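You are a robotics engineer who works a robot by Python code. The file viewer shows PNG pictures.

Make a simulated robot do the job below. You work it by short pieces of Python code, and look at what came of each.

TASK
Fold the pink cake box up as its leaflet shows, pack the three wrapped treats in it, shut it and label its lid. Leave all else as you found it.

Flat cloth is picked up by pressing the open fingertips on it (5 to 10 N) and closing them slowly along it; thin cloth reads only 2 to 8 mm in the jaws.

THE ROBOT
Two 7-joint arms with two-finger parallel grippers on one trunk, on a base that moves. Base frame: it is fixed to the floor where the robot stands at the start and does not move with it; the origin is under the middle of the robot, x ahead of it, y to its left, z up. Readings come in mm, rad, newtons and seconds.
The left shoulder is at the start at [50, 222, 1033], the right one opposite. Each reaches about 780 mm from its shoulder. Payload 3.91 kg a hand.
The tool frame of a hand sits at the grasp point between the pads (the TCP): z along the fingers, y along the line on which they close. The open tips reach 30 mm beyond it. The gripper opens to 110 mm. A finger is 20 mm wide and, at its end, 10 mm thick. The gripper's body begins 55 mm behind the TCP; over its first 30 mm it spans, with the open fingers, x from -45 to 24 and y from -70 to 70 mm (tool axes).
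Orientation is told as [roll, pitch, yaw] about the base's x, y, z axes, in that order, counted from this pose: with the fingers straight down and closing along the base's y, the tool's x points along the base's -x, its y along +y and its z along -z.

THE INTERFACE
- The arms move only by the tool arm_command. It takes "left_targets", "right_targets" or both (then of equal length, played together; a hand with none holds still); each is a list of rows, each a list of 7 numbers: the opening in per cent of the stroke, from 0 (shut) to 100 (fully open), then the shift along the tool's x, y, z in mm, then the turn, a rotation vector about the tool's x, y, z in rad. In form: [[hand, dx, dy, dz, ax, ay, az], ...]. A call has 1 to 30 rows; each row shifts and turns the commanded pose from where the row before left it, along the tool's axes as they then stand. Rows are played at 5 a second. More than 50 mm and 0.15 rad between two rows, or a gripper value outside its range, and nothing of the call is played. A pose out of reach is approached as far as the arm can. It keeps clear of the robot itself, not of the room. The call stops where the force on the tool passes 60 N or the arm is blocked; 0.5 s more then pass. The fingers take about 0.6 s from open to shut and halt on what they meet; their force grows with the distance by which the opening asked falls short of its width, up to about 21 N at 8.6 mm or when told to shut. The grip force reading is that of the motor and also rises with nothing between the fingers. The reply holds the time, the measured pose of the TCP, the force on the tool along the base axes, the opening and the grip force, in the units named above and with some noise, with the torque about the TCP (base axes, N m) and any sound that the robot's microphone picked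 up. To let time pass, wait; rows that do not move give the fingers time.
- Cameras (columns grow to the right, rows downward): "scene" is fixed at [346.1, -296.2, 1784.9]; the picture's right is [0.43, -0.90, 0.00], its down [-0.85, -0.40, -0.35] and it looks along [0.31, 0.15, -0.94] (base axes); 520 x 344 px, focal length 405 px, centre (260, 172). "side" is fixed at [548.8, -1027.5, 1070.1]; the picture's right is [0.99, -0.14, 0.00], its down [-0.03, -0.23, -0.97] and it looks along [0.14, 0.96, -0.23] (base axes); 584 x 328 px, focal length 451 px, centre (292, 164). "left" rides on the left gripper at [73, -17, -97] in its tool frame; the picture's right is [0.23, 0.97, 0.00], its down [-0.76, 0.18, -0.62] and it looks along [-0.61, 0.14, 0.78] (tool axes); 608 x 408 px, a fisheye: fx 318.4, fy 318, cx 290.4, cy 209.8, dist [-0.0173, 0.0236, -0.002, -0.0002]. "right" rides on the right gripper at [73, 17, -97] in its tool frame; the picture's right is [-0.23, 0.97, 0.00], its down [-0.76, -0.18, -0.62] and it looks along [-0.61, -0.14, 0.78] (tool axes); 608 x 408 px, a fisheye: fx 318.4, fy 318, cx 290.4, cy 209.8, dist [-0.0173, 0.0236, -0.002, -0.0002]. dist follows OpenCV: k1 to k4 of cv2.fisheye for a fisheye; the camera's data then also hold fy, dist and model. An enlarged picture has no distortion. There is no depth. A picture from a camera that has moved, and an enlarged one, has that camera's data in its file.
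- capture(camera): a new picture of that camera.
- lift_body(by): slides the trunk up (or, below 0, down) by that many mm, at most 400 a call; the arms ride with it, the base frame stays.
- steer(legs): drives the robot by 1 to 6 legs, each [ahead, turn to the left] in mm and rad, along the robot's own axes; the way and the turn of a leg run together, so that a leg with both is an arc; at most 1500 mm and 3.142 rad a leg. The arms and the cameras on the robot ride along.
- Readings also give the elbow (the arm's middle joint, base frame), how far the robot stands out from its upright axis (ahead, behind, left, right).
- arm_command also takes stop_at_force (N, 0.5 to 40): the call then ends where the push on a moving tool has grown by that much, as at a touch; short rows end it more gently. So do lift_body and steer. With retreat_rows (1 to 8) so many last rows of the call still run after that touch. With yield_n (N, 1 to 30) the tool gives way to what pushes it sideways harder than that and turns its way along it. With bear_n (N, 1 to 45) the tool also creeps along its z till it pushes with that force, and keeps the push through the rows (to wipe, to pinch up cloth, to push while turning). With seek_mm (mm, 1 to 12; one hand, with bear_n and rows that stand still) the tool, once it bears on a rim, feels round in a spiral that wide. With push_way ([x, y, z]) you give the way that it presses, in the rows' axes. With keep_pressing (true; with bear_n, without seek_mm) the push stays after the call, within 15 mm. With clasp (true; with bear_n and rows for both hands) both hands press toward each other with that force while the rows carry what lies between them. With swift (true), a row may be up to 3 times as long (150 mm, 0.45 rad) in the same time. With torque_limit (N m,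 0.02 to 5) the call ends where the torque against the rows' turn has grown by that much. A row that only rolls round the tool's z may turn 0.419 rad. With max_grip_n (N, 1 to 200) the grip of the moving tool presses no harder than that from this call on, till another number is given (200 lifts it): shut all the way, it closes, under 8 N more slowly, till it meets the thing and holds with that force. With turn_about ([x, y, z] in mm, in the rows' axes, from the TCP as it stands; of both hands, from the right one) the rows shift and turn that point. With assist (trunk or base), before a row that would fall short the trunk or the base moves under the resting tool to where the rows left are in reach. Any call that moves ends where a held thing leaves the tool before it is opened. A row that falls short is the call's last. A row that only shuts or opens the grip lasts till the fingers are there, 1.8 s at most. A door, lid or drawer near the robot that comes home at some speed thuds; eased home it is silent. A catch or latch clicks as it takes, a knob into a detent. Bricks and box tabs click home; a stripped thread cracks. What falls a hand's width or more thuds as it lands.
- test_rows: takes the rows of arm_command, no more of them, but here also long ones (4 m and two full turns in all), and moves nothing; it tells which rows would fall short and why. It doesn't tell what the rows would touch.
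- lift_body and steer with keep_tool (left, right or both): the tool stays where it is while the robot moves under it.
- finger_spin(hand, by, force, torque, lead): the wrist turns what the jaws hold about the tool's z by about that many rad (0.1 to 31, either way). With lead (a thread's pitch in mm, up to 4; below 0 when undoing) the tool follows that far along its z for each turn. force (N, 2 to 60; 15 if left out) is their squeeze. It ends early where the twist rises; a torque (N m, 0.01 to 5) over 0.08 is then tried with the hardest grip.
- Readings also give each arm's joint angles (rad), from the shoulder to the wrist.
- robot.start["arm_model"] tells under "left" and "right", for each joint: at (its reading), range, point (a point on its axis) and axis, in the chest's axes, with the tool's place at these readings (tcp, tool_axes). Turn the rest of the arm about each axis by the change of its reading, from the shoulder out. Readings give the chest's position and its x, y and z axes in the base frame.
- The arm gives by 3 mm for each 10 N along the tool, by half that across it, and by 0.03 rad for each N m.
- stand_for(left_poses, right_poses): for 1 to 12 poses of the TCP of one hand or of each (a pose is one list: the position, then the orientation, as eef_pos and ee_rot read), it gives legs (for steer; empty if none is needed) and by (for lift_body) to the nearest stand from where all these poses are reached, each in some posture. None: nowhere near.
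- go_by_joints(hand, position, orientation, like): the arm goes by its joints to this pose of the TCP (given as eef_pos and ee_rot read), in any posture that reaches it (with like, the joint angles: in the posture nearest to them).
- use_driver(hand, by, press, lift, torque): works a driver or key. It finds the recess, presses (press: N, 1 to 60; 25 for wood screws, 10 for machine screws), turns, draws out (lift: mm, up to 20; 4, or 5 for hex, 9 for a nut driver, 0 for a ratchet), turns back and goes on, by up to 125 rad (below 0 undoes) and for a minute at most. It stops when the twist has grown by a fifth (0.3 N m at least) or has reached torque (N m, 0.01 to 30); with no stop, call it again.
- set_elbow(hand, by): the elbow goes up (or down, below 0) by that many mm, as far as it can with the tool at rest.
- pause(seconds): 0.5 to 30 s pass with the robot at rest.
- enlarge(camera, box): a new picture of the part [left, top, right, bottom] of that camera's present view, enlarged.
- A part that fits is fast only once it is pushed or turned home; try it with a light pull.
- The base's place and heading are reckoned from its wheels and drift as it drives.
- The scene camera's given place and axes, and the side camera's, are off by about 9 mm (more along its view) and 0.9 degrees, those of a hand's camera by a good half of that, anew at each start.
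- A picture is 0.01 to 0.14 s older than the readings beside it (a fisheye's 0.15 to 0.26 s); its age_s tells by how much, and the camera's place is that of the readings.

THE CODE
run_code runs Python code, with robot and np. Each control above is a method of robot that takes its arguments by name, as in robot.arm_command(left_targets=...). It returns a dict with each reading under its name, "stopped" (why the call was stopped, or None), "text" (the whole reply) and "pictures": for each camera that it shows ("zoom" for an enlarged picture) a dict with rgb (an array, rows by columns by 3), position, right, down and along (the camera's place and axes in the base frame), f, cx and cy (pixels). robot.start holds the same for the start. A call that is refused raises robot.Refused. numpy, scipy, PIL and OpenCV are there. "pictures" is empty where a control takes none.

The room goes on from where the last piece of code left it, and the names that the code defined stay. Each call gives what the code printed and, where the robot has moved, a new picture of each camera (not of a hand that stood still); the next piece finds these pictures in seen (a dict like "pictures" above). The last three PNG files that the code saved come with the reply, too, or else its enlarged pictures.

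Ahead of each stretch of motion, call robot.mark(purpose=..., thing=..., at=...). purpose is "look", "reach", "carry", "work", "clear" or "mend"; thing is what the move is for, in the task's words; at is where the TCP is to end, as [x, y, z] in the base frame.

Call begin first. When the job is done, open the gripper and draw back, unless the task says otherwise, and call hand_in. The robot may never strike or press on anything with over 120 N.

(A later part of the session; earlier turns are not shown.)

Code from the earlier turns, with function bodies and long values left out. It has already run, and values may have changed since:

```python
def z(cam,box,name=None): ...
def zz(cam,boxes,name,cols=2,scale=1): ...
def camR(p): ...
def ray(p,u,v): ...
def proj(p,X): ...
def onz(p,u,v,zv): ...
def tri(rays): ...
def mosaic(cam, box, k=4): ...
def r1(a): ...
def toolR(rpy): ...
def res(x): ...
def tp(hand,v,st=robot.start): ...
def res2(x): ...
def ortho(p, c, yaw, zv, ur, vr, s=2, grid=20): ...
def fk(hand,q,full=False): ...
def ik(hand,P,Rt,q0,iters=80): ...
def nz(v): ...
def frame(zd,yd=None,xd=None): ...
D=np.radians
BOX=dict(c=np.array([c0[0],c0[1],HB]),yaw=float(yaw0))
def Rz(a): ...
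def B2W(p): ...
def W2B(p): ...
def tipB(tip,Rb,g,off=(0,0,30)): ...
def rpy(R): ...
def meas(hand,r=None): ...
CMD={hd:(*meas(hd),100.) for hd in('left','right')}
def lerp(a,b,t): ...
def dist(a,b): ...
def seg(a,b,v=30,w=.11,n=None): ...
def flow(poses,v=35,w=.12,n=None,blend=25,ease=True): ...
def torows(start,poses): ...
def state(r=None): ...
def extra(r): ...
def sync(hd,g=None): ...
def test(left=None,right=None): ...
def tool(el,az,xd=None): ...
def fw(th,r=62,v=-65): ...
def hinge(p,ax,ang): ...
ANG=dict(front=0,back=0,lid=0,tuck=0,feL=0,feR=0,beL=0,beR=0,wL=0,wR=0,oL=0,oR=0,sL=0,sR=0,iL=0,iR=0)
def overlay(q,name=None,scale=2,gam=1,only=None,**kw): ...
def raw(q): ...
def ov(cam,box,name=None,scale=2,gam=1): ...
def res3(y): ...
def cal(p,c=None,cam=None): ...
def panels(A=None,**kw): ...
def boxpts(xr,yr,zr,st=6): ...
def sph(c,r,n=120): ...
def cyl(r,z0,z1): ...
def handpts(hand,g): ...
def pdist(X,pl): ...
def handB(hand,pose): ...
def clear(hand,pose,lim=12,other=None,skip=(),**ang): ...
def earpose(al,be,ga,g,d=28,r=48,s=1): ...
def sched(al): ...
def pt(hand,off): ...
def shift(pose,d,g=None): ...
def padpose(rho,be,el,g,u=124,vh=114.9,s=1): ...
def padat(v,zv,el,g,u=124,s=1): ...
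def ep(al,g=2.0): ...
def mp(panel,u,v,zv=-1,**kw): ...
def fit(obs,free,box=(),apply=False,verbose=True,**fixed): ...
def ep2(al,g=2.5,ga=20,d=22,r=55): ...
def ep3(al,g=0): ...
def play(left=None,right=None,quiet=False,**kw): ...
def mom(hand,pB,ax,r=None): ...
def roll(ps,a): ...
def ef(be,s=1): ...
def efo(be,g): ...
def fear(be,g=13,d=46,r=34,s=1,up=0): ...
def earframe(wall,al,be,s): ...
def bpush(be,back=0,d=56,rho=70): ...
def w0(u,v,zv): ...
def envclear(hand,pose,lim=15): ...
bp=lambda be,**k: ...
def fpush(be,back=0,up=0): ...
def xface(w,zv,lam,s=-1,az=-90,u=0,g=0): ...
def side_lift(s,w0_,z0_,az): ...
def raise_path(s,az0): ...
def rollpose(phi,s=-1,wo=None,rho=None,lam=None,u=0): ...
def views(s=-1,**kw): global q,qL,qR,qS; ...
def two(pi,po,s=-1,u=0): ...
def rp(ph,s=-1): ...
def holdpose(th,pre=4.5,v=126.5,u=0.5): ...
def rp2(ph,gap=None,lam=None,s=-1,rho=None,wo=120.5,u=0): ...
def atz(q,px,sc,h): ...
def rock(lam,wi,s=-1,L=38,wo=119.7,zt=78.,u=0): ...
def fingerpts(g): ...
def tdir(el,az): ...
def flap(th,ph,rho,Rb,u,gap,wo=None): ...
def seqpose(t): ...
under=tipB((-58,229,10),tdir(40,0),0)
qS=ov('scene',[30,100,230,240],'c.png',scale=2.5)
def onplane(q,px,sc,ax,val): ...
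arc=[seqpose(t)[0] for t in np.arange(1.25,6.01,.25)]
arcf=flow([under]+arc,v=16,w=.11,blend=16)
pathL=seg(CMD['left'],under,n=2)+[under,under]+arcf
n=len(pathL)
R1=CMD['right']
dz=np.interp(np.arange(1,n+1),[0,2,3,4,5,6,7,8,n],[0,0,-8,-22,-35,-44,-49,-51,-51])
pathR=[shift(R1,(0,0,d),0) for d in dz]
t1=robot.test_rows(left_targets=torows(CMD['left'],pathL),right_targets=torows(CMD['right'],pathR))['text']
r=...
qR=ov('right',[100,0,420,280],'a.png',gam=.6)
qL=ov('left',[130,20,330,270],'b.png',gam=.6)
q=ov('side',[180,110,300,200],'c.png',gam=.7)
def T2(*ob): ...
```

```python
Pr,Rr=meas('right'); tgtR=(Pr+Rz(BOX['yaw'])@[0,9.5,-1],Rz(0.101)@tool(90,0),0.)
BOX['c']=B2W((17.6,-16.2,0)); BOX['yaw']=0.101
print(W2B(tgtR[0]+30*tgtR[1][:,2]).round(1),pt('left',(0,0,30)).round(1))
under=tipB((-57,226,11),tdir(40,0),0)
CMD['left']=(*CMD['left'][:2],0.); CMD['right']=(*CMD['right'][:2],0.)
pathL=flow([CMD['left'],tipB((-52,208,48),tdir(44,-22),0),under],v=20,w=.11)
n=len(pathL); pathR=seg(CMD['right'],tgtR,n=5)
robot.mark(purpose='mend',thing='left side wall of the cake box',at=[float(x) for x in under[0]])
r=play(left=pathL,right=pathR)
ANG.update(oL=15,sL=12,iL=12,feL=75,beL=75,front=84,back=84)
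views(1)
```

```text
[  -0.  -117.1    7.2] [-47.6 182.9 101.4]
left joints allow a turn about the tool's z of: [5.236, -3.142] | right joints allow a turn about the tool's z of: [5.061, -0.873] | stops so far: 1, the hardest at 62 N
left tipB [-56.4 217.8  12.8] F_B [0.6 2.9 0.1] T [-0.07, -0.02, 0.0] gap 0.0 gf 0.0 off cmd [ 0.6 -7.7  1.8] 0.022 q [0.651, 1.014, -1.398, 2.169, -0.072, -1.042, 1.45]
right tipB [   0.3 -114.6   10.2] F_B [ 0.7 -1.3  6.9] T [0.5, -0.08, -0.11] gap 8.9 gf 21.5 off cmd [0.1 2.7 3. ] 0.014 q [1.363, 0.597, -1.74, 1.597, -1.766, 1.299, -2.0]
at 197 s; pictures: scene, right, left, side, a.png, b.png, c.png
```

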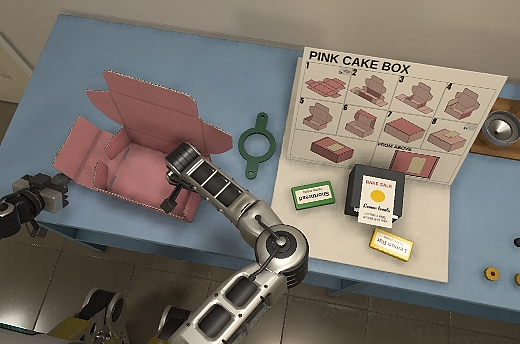

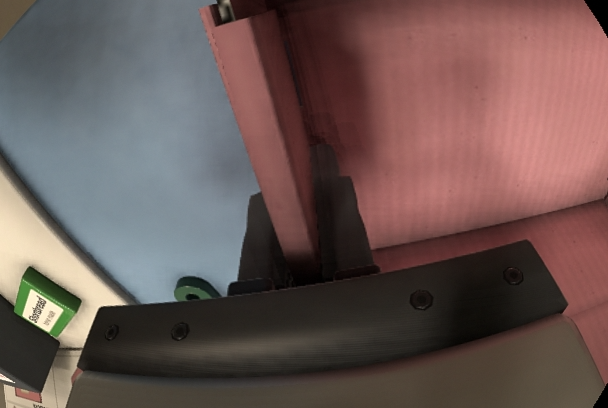

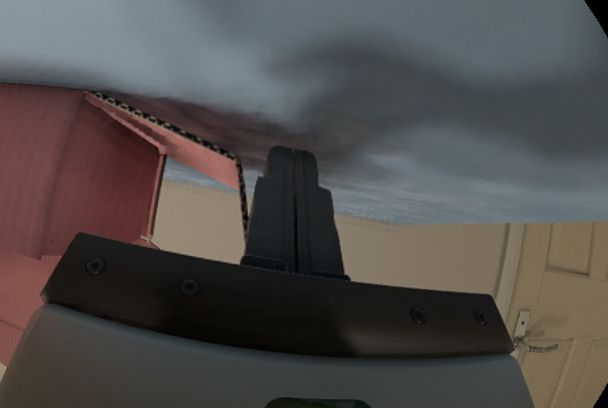

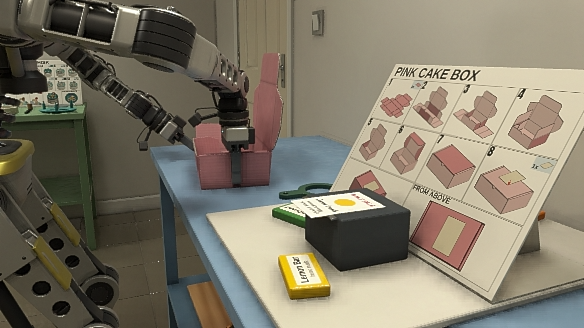

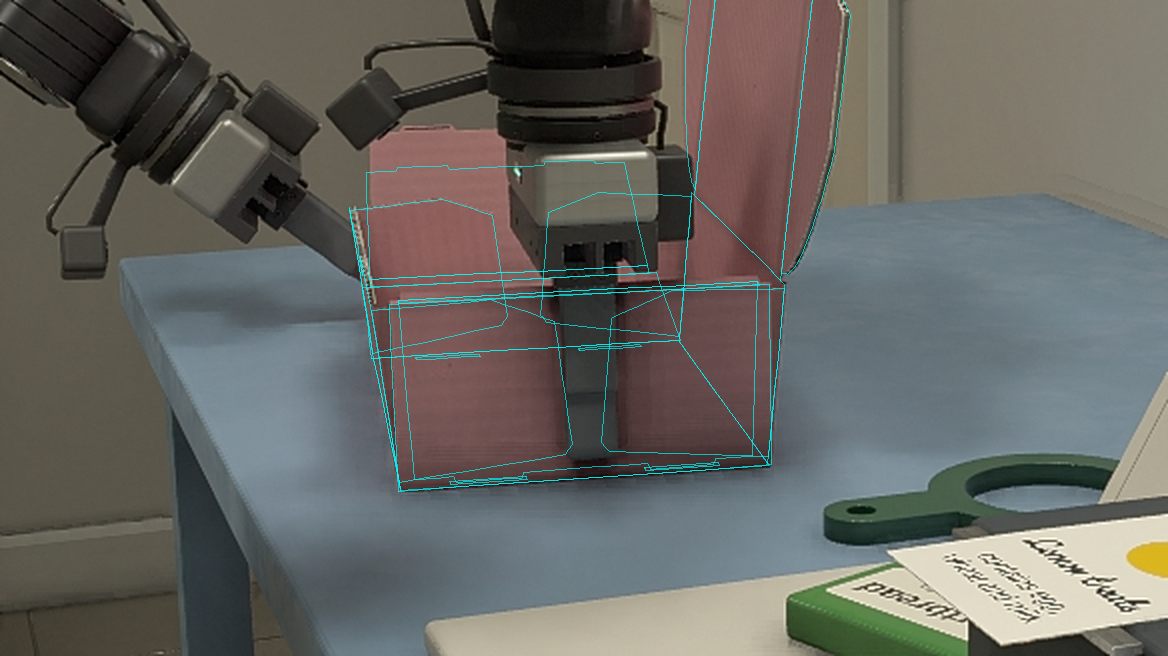

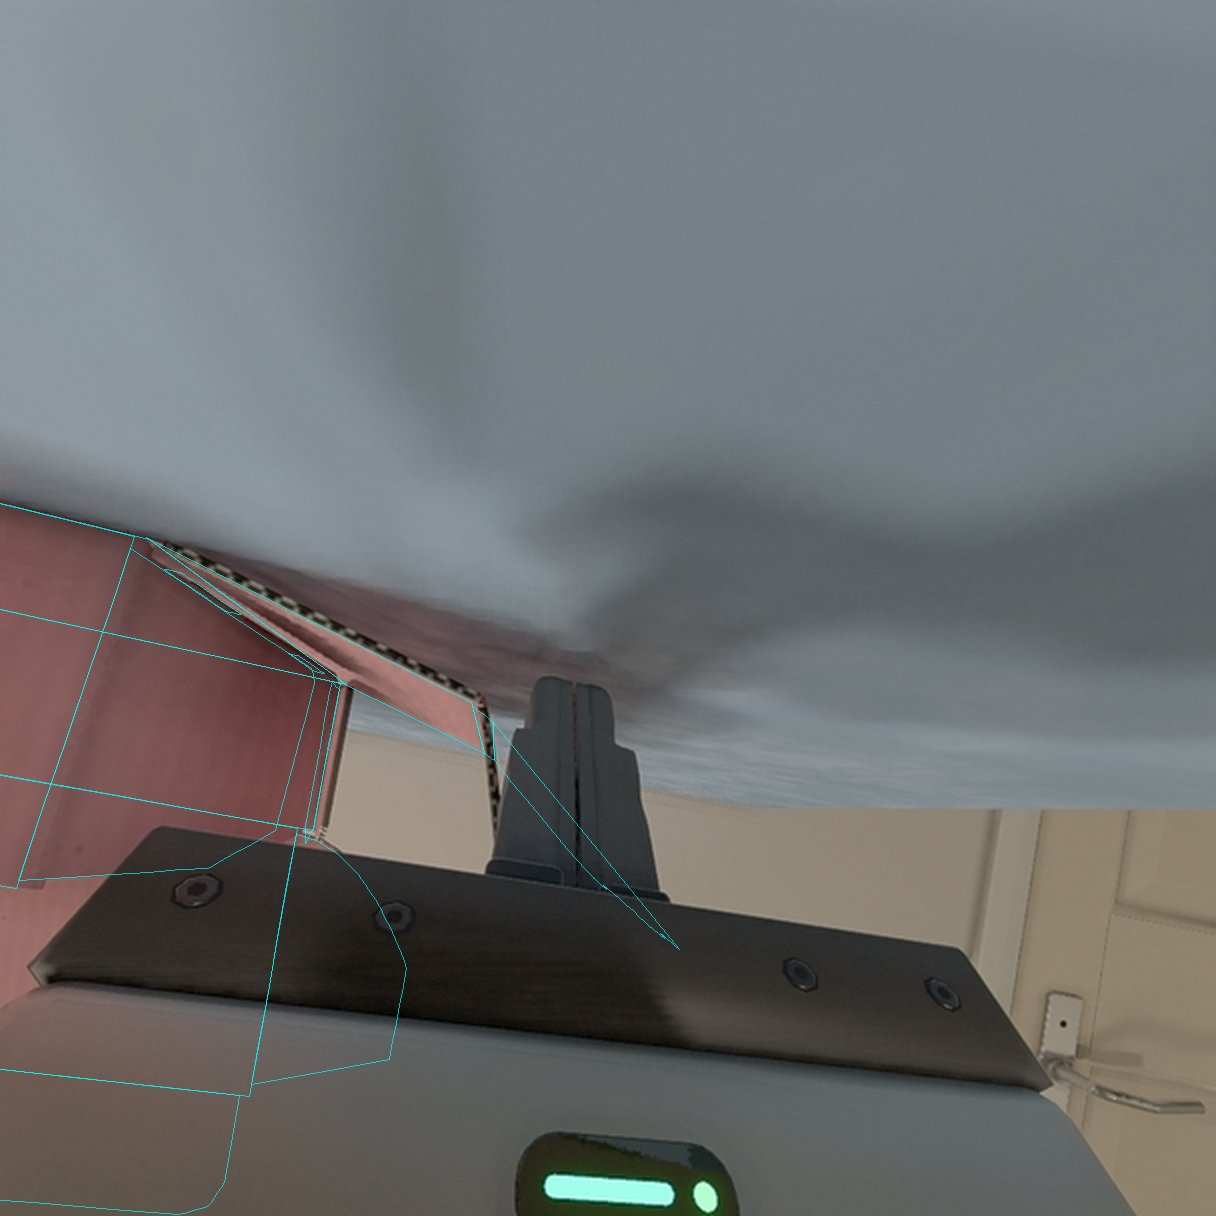

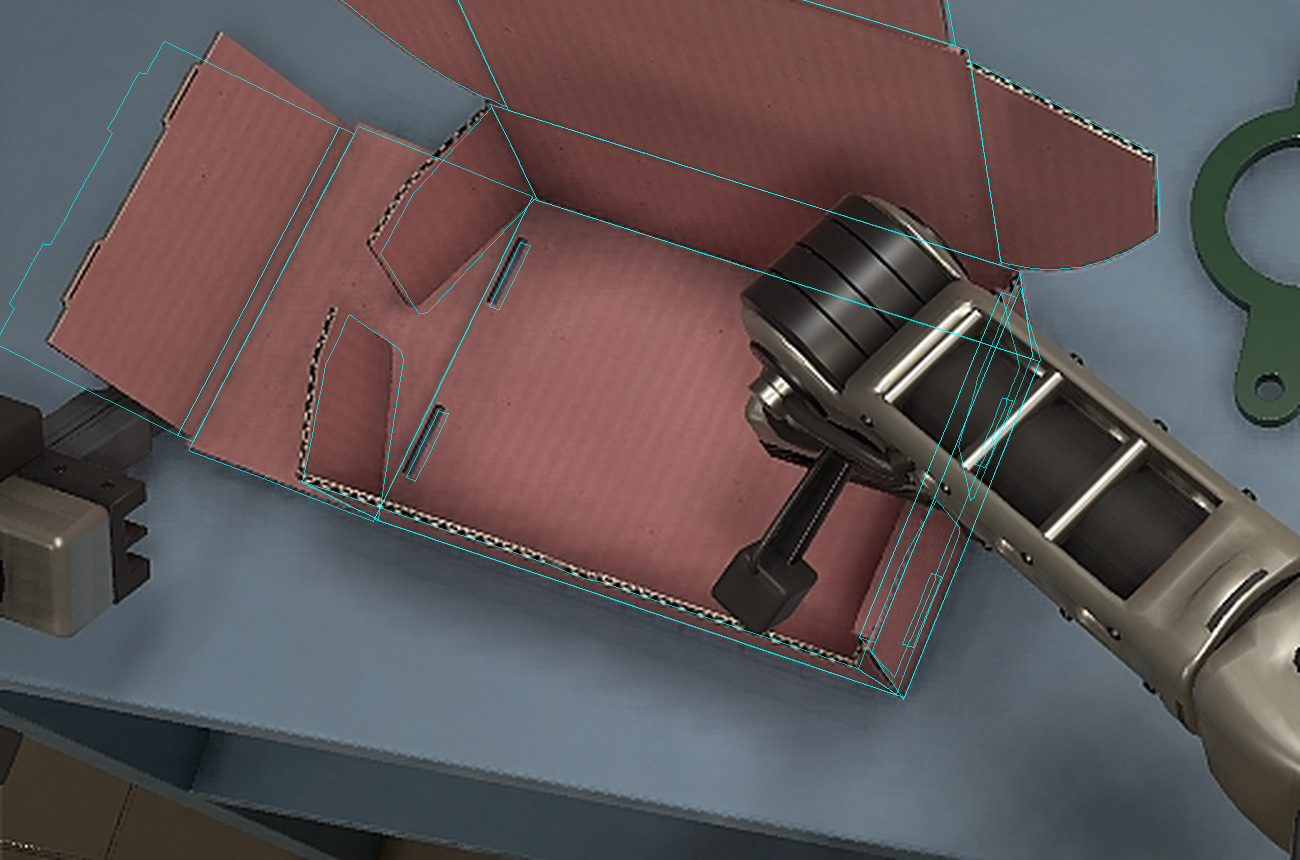

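```python
q3=ov('side',[190,140,280,195],'c.png',gam=.6)
q1=ov('right',[190,0,350,160],'a.png',gam=.5)
obs=[(q,(400,491),2,'oR',(-78,-118.5,-2)),(q,(770,465),2,'oR',(78,-118.5,-2)),(qS,(903,697),2.5,'oR',(-78,-118.5,-2)),(qS,(535,199),2.5,'base',(76,114.5,0)),(qL,(148,540),2,'oL',(-78,118.5)),
(qS,(300,480),2.5,'front',(-154.5,115.5)),(qS,(858,664),2.5,'front',(-154.5,-115.5)),(q,(351,208),2,'front',(-154.5,115.5)),(qS,(487,101),2.5,'back',(155,115.5)),(q,(786,283),2,'back',(155,-115.5)),(qS,(1154,157),2.5,'wR',(274,-176)),
(qS,(333,309),2.5,'feL',(-137,187.5)),(qS,(370,243),2.5,'beL',(137,187.5)),(qS,(188,449),2.5,'oL',(-78,197)),(qS,(358,124),2.5,'oL',(78,197)),(qL,(478,697),2,'oL',(-78,197)),(qS,(48,342),2.5,'iL',(-71,279.5)),(qS,(221,32),2.5,'iL',(71,279.5)),(q,(369,131),2,'iL',(-71,279.5))]
fit(obs,dict(front=84,back=84,feL=70,beL=70,oL=15,sL=40,iL=15),box=('u','v','yaw'),apply=True)
print(BOX); state()
```

```text
{'front': 84.1, 'back': 84.3, 'feL': 70.0, 'beL': 70.4, 'oL': 14.8, 'sL': 56.8, 'iL': 0.0, 'u': 0.9, 'v': 1.0, 'yaw': -0.0} res mm [ 0.2 -0.   1.6 -0.1  0.6  0.4  1.   0.5  2.   0.3 -0.  -0.9 -1.   0.4  0.3 -0.3  0.8  0.7 -0.3  0.2  0.2 -0.5  0.   1.1 -0.3  0.4 -0.1 -0.7 -0.3 -0.1 -0.2
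  1.6  0.1  1.2 -0.2  0.6 -0.   1.1]
{'c': array([559.837,  74.667, 781.8  ]), 'yaw': np.float64(0.1002952444215856)}
left tipB [-57.5 216.8  12.8] F_B [0.6 2.9 0.1] T [-0.07, -0.02, 0.0] gap 0.0 gf 0.0 off cmd [ 0.6 -7.7  1.8] 0.022 q [0.651, 1.014, -1.398, 2.169, -0.072, -1.042, 1.45]
right tipB [  -0.6 -115.6   10.2] F_B [ 0.7 -1.3  6.9] T [0.5, -0.08, -0.11] gap 8.9 gf 21.5 off cmd [0.1 2.7 3. ] 0.014 q [1.363, 0.597, -1.74, 1.597, -1.766, 1.299, -2.0]
at 197 s; pictures: c.png, a.png
```

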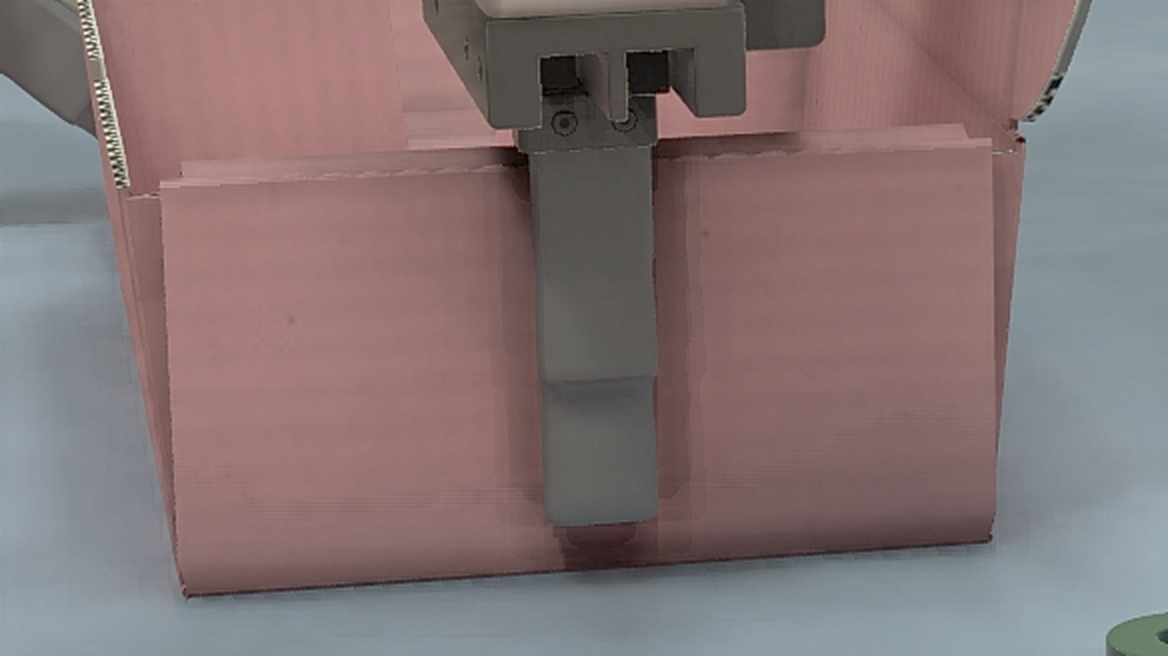

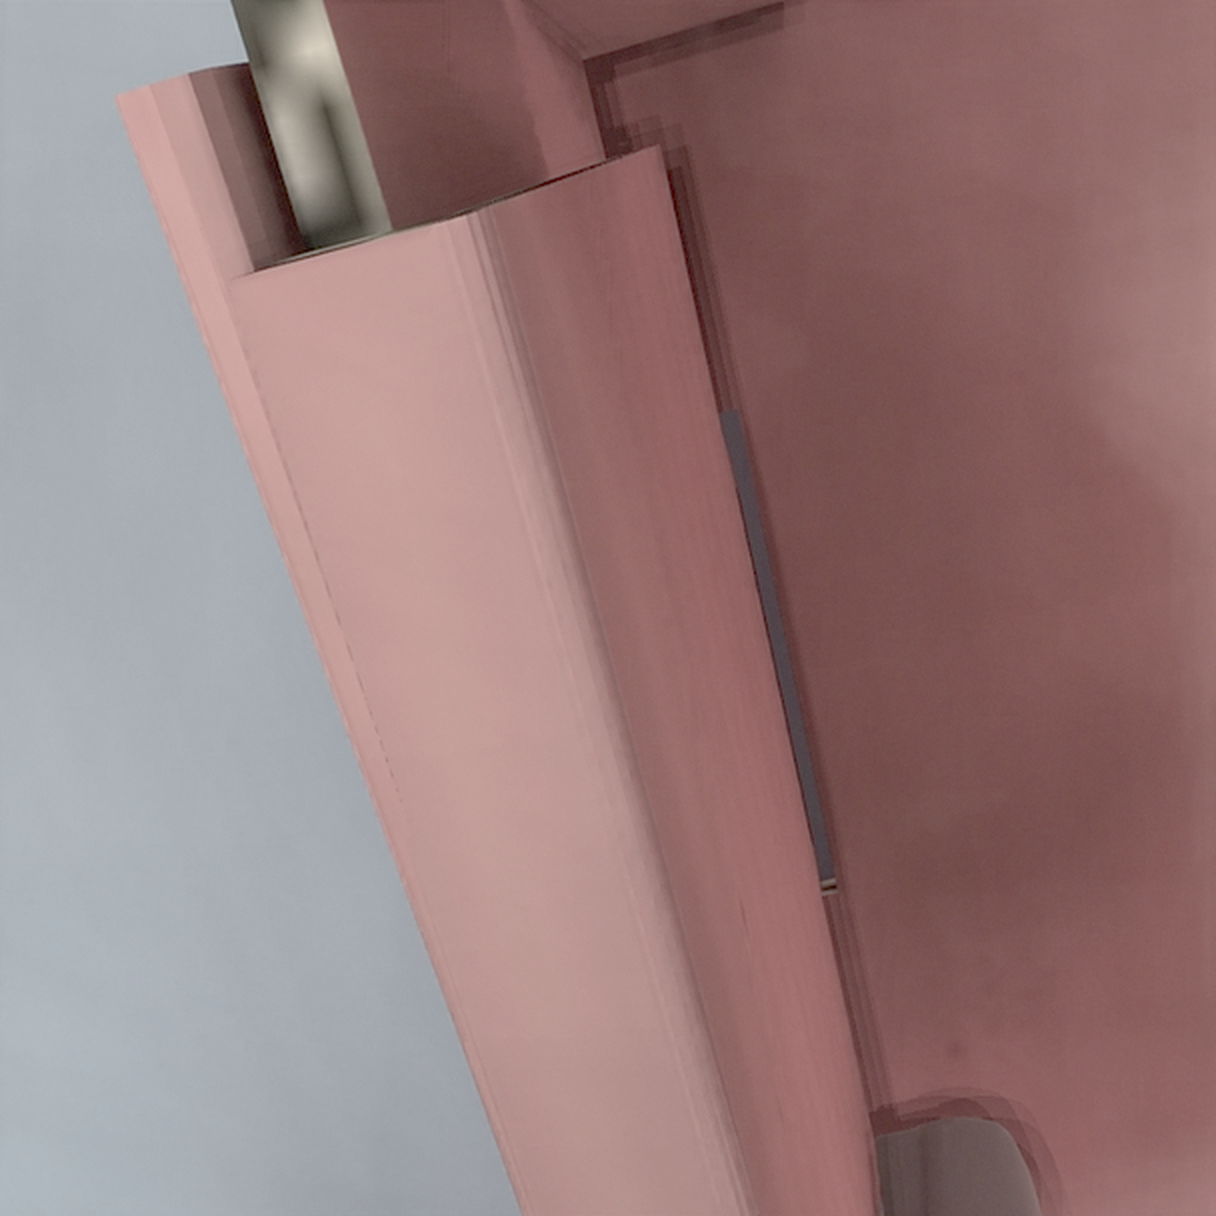

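```python
def earpush(beta,d=53,zt=42,r=82.5):
    b=D(beta); cu=r-d*np.cos(b)-1.0*np.sin(b); cv=115+1.0*np.cos(b)-d*np.sin(b)
    gap=np.clip(2*(cu-16),0,110)
    return tipB((0,cv+10,zt),tool(90,-90),gap/1.1)
for be in(-20,0,20,35,50,60,70,77):
    p=earpush(be); print(be,W2B(p[0]+30*p[1][:,2]).round(0),round(p[2]*1.1),clear('left',p,12,other=CMD['right'],feL=90+be,beL=90+be,oL=8,sL=40))
Pm,Rm=meas('left')
o1=tipB((-95,226,45),tdir(42,0),0); o2=tipB((-88,205,112),frame((.5,-.05,-.86),yd=(.45,.89,0)),12); o3=tipB((-15,160,112),tool(88,-82),28); o4=tipB((0,155,62),tool(90,-90),30)
path=flow([CMD['left'],o1,o2,o3,o4],v=35,w=.13)
for p in path: print(W2B(p[0]+30*p[1][:,2]).round(0),round(p[2]),clear('left',p,12,other=CMD['right'],oL=10,sL=48),'|',clear('left',p,12,oL=6,sL=30))
test(left=path)
```

```text
-20 [  0. 144.  42.] 34 f+/beL -1, f-/feL -1
0 [  0. 126.  42.] 27 f+/beL -0, f-/feL -0
20 [ -0. 108.  42.] 33 f+/beL 0, f-/feL 0
35 [-0. 95. 42.] 45 f+/beL 0, f-/feL 0
50 [-0. 85. 42.] 63 f+/beL 0, f-/feL 0
60 [-0. 80. 42.] 78 f+/beL 0, f-/feL 1
70 [-0. 76. 42.] 95 f+/beL 0, f-/feL 1
77 [ 0. 74. 42.] 107 f+/beL 0, f-/feL 1
[-70. 225.  22.] 0 f+/iL 11, f-/iL 3 | f+/iL -1, f-/iL -1
[-92. 225.  46.] 0  | 
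[-93. 220.  62.] 3  | 
[-91. 215.  79.] 6  | 
[-90. 210.  95.] 9  | 
[-87. 205. 110.] 12  | 
[-80. 199. 112.] 14  | 
[-72. 194. 111.] 16  | 
[-64. 188. 111.] 17  | 
[-55. 183. 111.] 19  | 
[-47. 178. 111.] 21  | 
[-39. 173. 111.] 23  | 
[-31. 169. 111.] 24  | 
[-23. 164. 112.] 26  | 
[-15. 160. 108.] 28  | 
[ -5. 157.  78.] 29 f-/feL 12 | f-/feL 12
[ -0. 155.  62.] 30 f+/beL 5, f-/feL 5 | f+/beL 5, f-/feL 5
left 17 every row is in reach
at 197 s; pictures: scene, side
```

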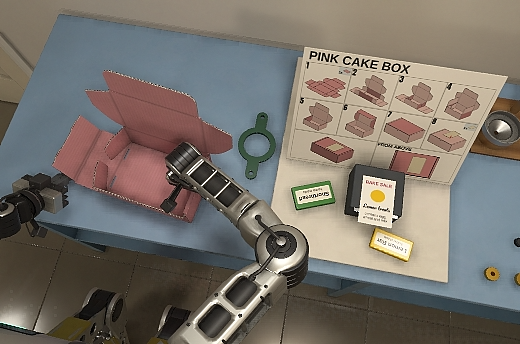

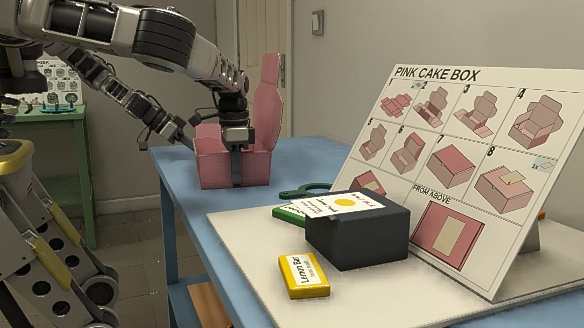

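```python
sync('left',0)
o1=tipB((-95,226,45),tdir(42,0),0); o3=tipB((-15,164,112),tool(88,-82),28); o4=tipB((0,160,70),tool(90,-90),29); o5=tipB((0,151,43),tool(90,-90),29)
robot.mark(purpose='mend',thing='left ears of the cake box',at=[float(x) for x in earpush(77)[0]])
r=play(left=flow([CMD['left'],o1,o2,o3,o4,o5],v=35,w=.13))
ps=[tipB((0,v,42),tool(90,-90),29) for v in (140,128,116)]+[earpush(b) for b in (26,35,43,50,55,60,64,68,71,74,77)]
ps+=[ps[-1]]
r=play(left=ps,stop_at_force=6)
ANG.update(feL=165,beL=165,oL=8,sL=40)
views(1)
```

```text
left joints allow a turn about the tool's z of: [2.269, -4.014] | stops so far: 1, the hardest at 62 N
left tipB [  0.6 149.9  42.3] F_B [-0.6  0.3  0.5] T [-0.02, -0.02, 0.01] gap 31.7 gf 0.0 off cmd [ 0.5 -1.1 -0.7] 0.011 q [1.288, 0.483, -1.503, 1.463, 1.326, -1.475, -0.707]
right tipB [  -1.  -115.5   10.2] F_B [ 1.1 -0.9  6.4] T [0.45, -0.04, -0.13] gap 8.9 gf 20.6 off cmd [-0.3  2.9  3. ] 0.014 q [1.368, 0.599, -1.738, 1.6, -1.763, 1.304, -1.998]
left joints allow a turn about the tool's z of: [2.443, -4.014] | stops so far: 1, the hardest at 62 N
left tipB [-0.6 72.6 43.6] F_B [0.  0.2 1.8] T [-0.05, -0.01, -0.04] gap 106.5 gf 0.1 off cmd [-0.9 -1.   1.6] 0.01 q [1.286, 0.284, -1.517, 1.377, 1.3, -1.489, -0.59]
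right tipB [  -1.  -115.5   10.2] F_B [ 1.4 -1.   5.2] T [0.47, -0.03, -0.12] gap 8.9 gf 21.1 off cmd [-0.3  2.9  3. ] 0.014 q [1.361, 0.595, -1.742, 1.593, -1.768, 1.297, -2.0]
at 206 s; pictures: scene, left, side, a.png, b.png, c.png
```

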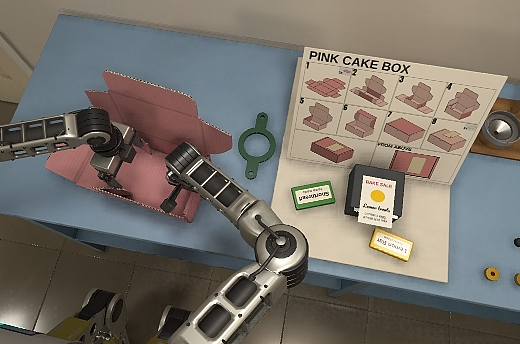

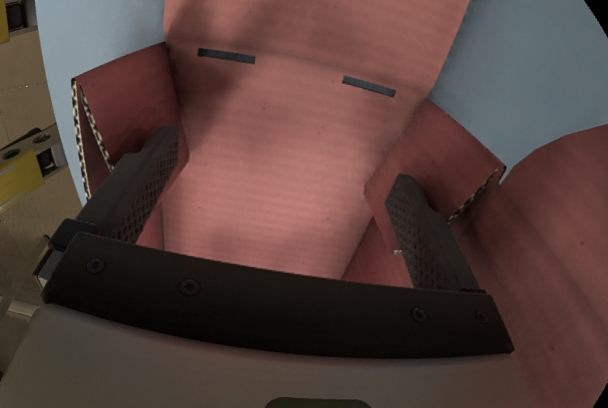

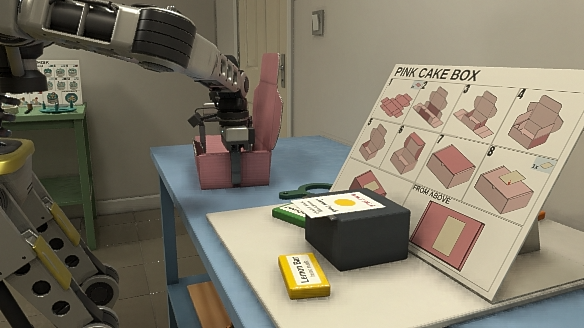

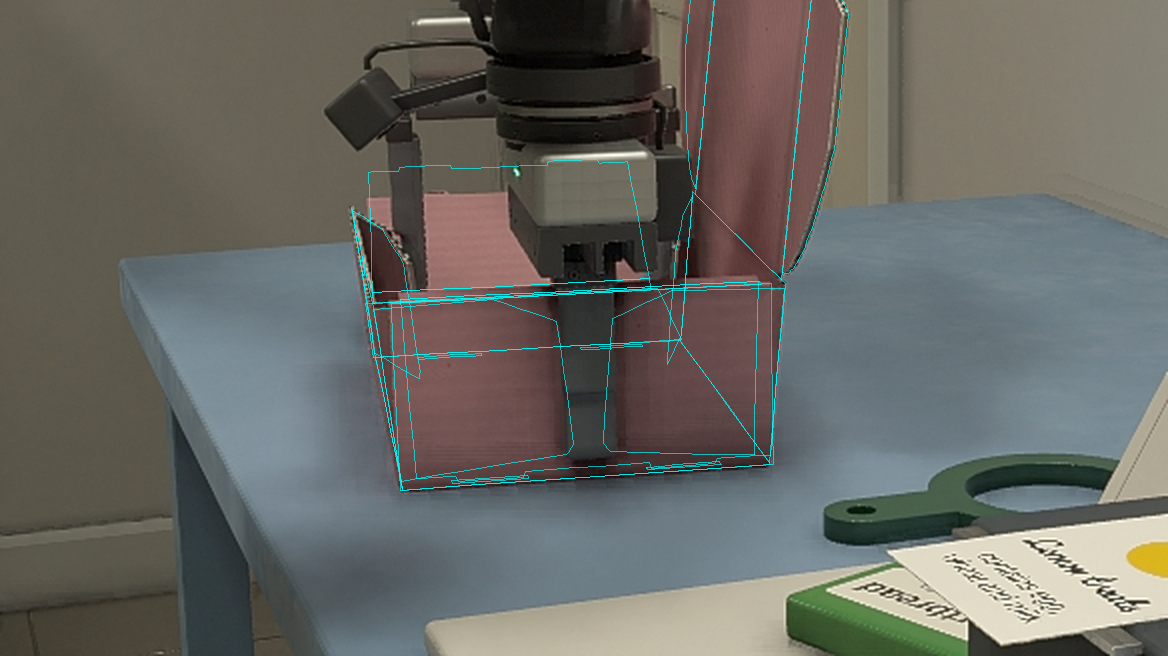

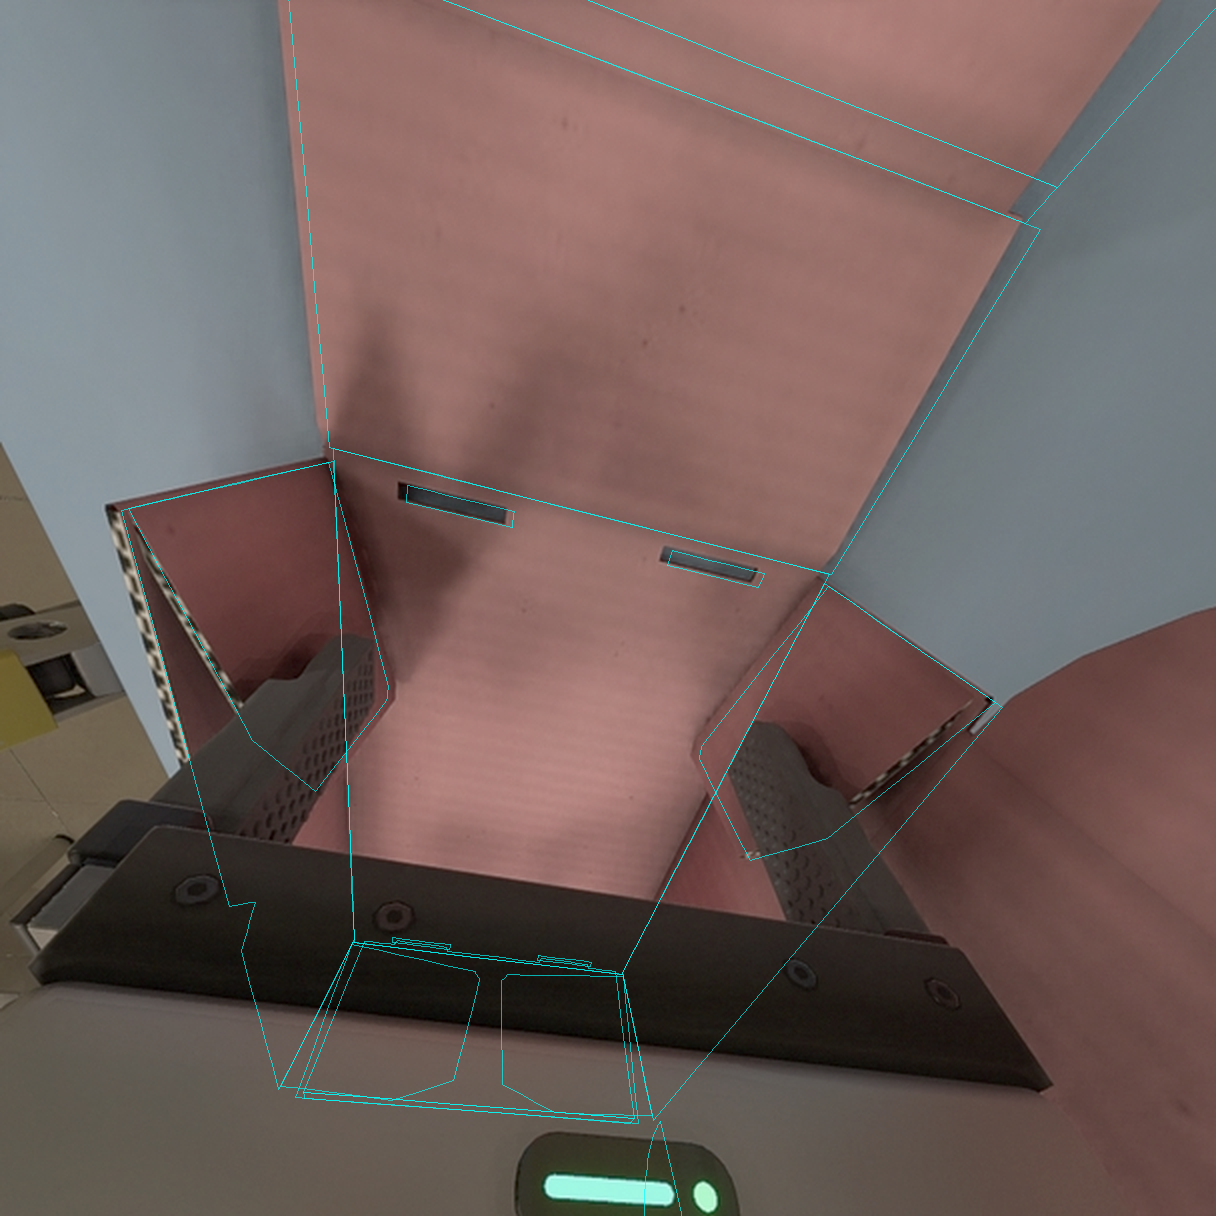

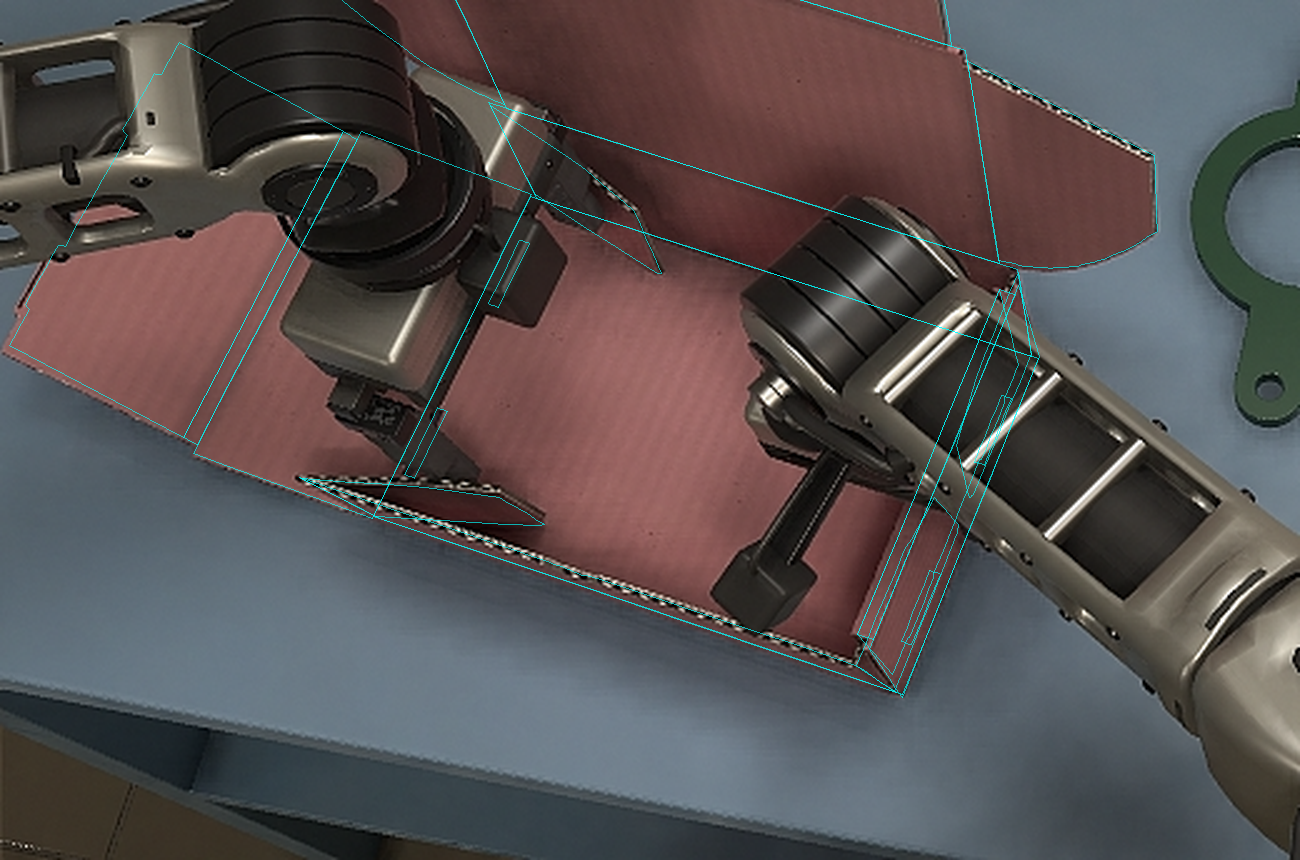

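```python
ps=[earpush(b) for b in (68,58,46,32,15)]+[tipB((0,128,46),tool(90,-90),29),tipB((0,143,60),tool(90,-90),29),tipB((0,147,86),tool(90,-90),29),tipB((0,147,98),tool(90,-90),29)]
ps[4]=(ps[4][0],ps[4][1],29)
r=play(left=ps)
robot.mark(purpose='mend',thing='right inner wall of the cake box',at=[float(x) for x in meas('right')[0]])
r=play(right=[CMD['right']]*8,bear_n=35)
ANG.update(feL=85,beL=85,oL=5,sL=33)
views(1)
q3=ov('side',[190,140,280,195],'a.png',gam=.6)
```

```text
left joints allow a turn about the tool's z of: [2.269, -3.665] | stops so far: 1, the hardest at 62 N
left tipB [ -0.3 148.6  96.5] F_B [-0.8 -0.6  0.5] T [0.0, 0.0, -0.01] gap 32.0 gf 0.1 off cmd [-0.3  1.7 -1.5] 0.006 q [1.354, 0.497, -1.436, 1.511, 1.379, -1.583, -0.682]
right tipB [  -1.  -115.5   10.2] F_B [ 1.5 -1.5  5.6] T [0.48, -0.03, -0.12] gap 8.9 gf 20.7 off cmd [-0.3  2.9  3. ] 0.014 q [1.361, 0.595, -1.742, 1.595, -1.768, 1.297, -2.0]
left_mean force: [0.07, 0.03, 0.09] | right_mean force: [-2.47, -5.82, 27.48] | right joints allow a turn about the tool's z of: [5.585, -0.873] | stops so far: 1, the hardest at 62 N
left tipB [ -1.4 148.6  96.9] F_B [ 0.2 -0.2 -0.8] T [0.03, -0.02, 0.02] gap 32.0 gf 0.1 off cmd [-1.6  1.7 -1.1] 0.007 q [1.354, 0.497, -1.436, 1.513, 1.381, -1.585, -0.682]
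right tipB [  -1.  -114.4    2.7] F_B [-2.5 -4.3 28.9] T [0.37, 0.07, -0.13] gap 9.2 gf 20.5 off cmd [0. 0. 0.] 0.0 q [1.344, 0.586, -1.745, 1.573, -1.78, 1.278, -2.004]
at 210 s; pictures: scene, right, left, side, b.png, c.png, a.png
```

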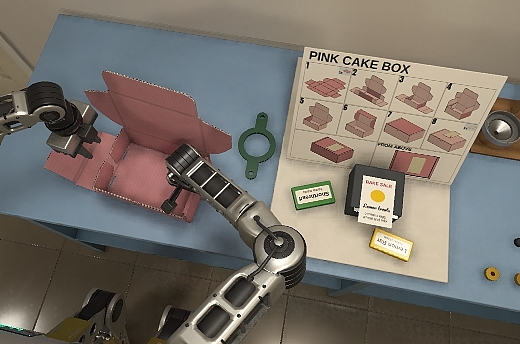

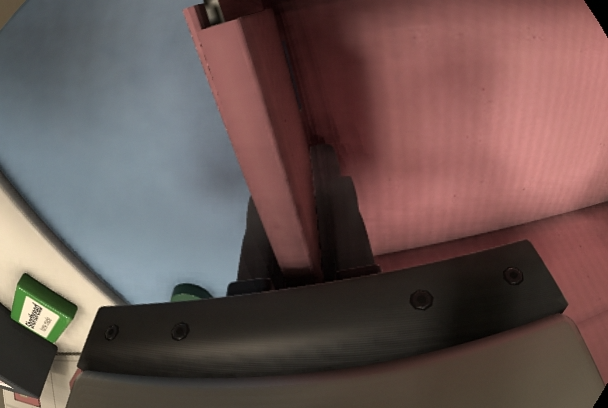

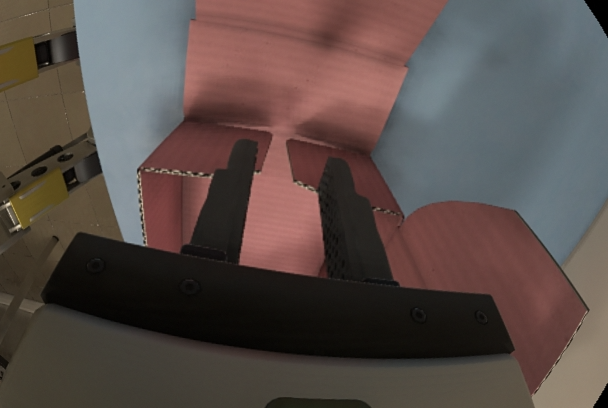

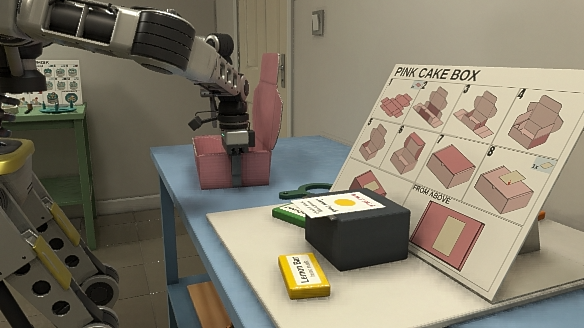

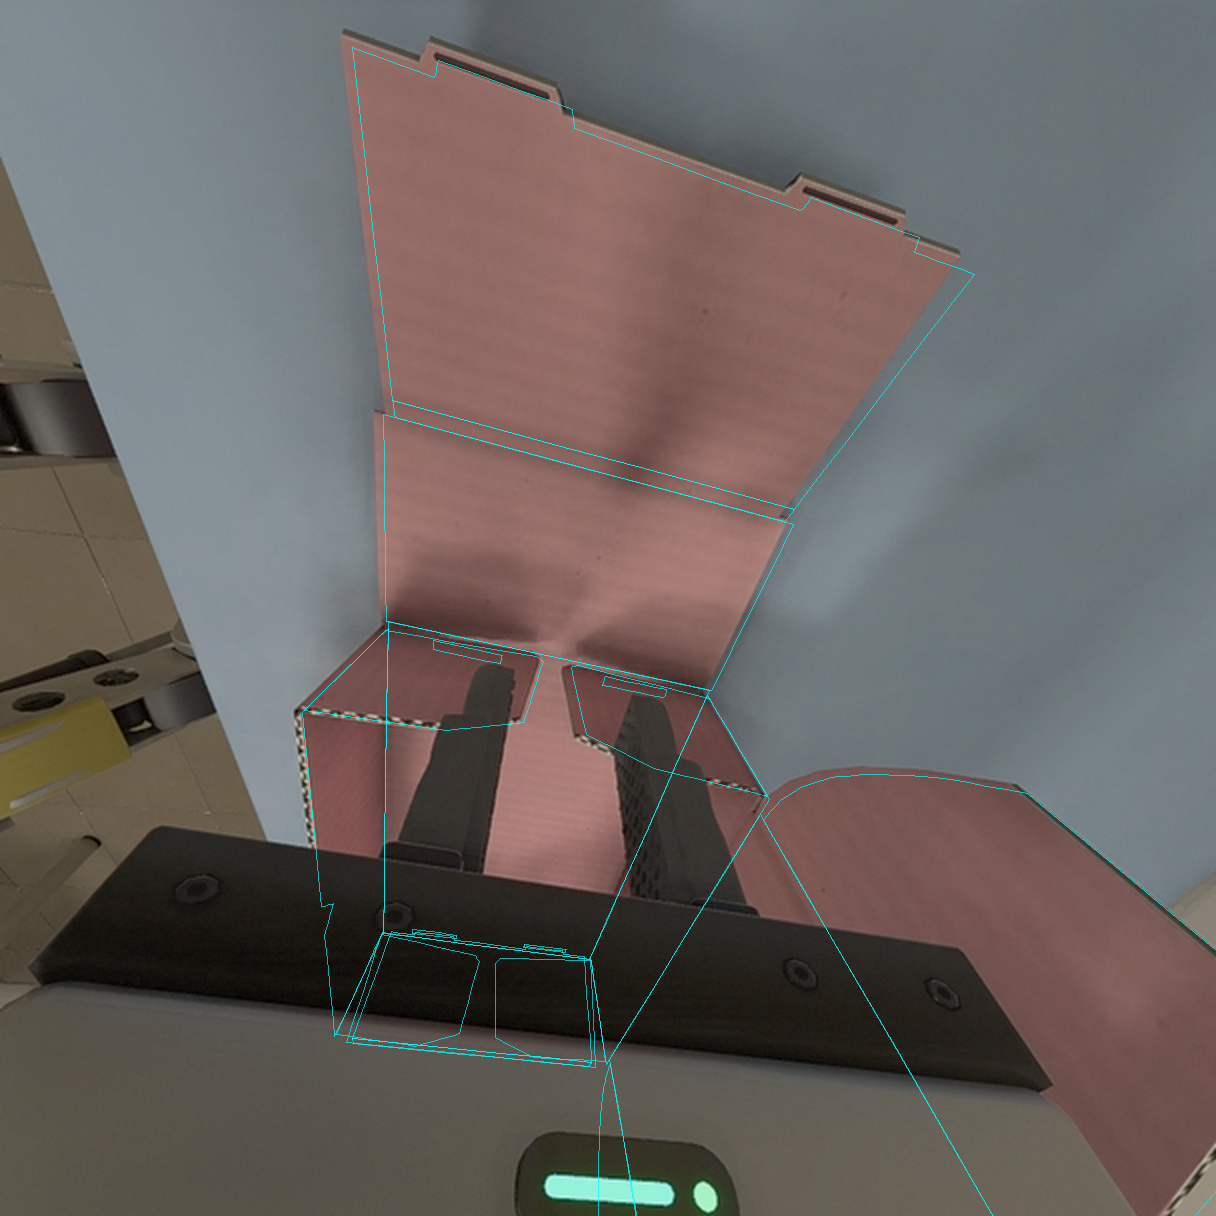

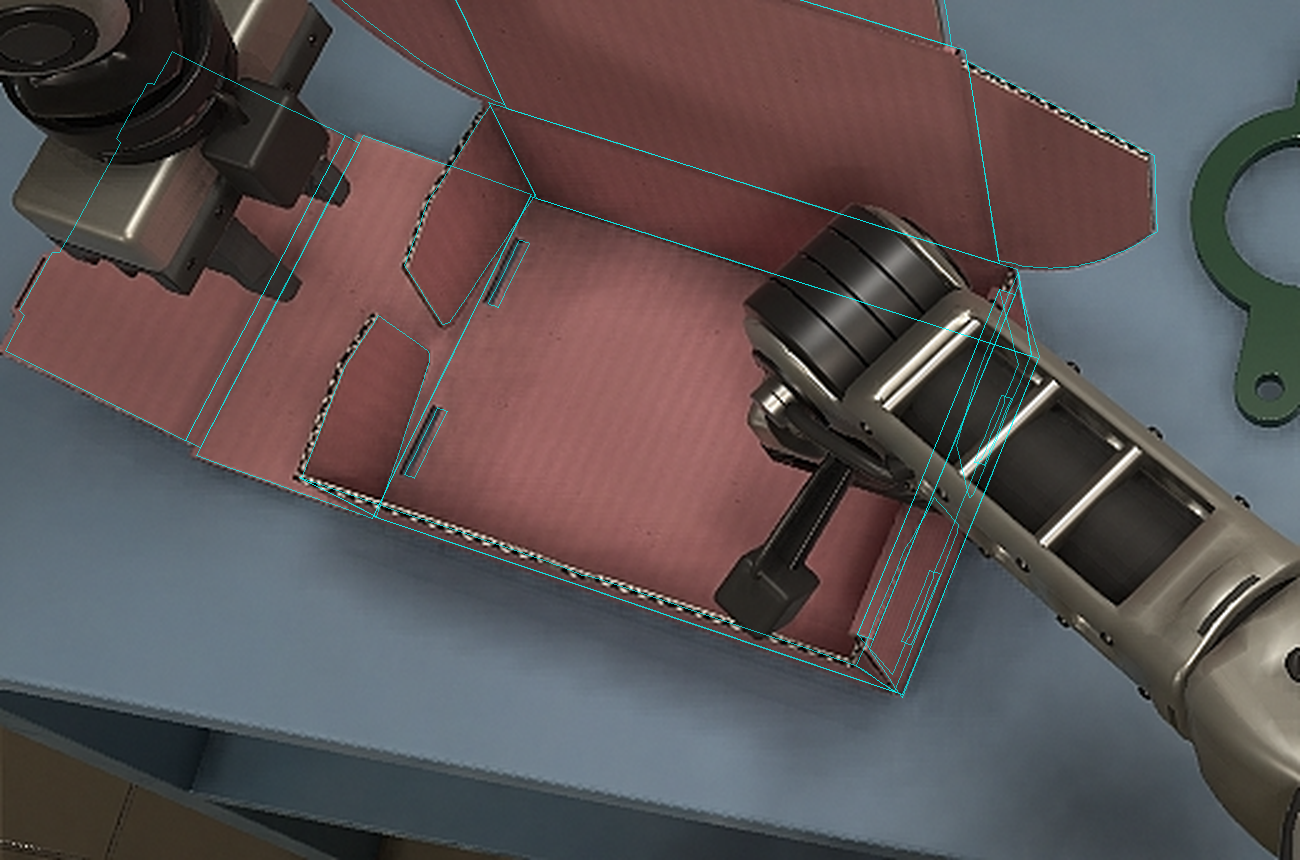

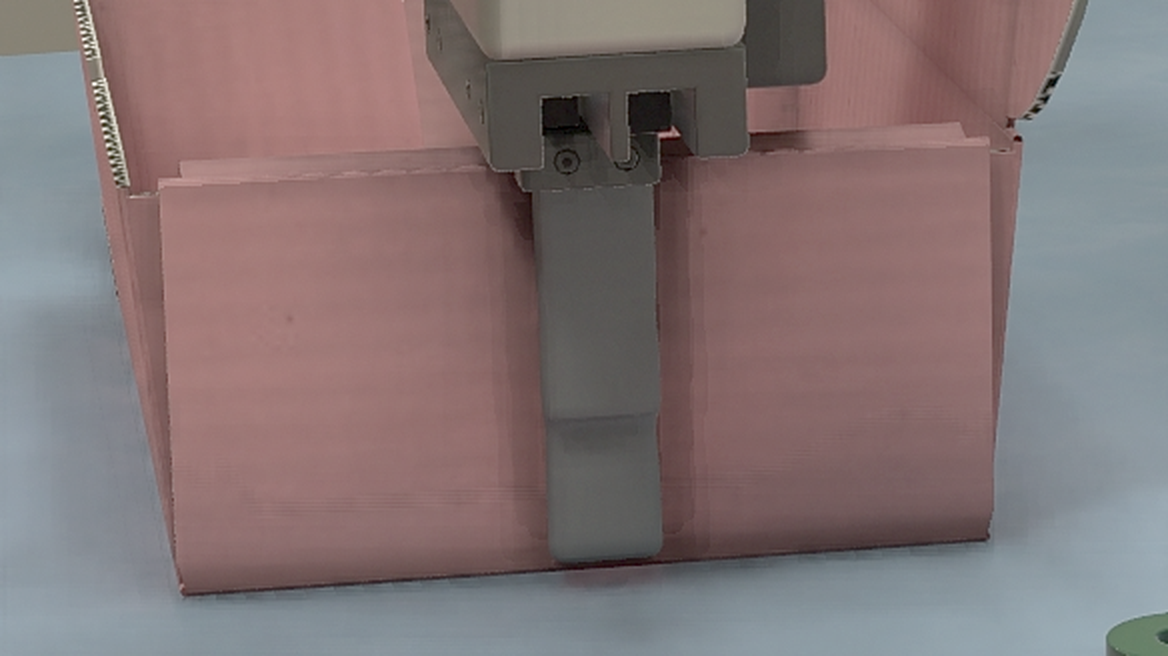

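```python
sync('left')
T=tool(90,-90)
ps=flow([CMD['left'],tipB((0,125,97),T,75),tipB((0,118,84),T,82)],v=18)+[tipB((0,118,z_),T,82) for z_ in (77,72,69,69)]
ps+=[tipB((0,118,z_),T,g_) for z_,g_ in ((68,78.5),(67,75),(66,71.5),(65.5,68.5))]; ps+=[ps[-1]]*3
robot.mark(purpose='mend',thing='front and back walls of the cake box',at=[float(x) for x in ps[-1][0]])
r=play(left=ps)
views(1,front=88,back=88)
q3=ov('side',[190,140,280,195],'a.png',gam=.6)
```

```text
left_mean force: [-5.34, 0.73, 13.55] | right_mean force: [0.97, -3.01, 26.98] | left joints allow a turn about the tool's z of: [2.269, -3.84] | stops so far: 1, the hardest at 62 N
left tipB [  0.1 115.1  73.3] F_B [-4.9  0.5 13.6] T [0.09, -0.17, 0.06] gap 75.4 gf 0.0 off cmd [-0.1 -3.1  7.8] 0.01 q [1.332, 0.398, -1.48, 1.449, 1.349, -1.541, -0.632]
right tipB [   1.4 -113.4    1.4] F_B [ 0.  -2.6 26.7] T [0.32, 0.08, -0.12] gap 8.9 gf 20.7 off cmd [ 2.4  1.1 -1.3] 0.004 q [1.344, 0.583, -1.745, 1.567, -1.78, 1.279, -2.009]
at 213 s; pictures: scene, left, side, b.png, c.png, a.png
```

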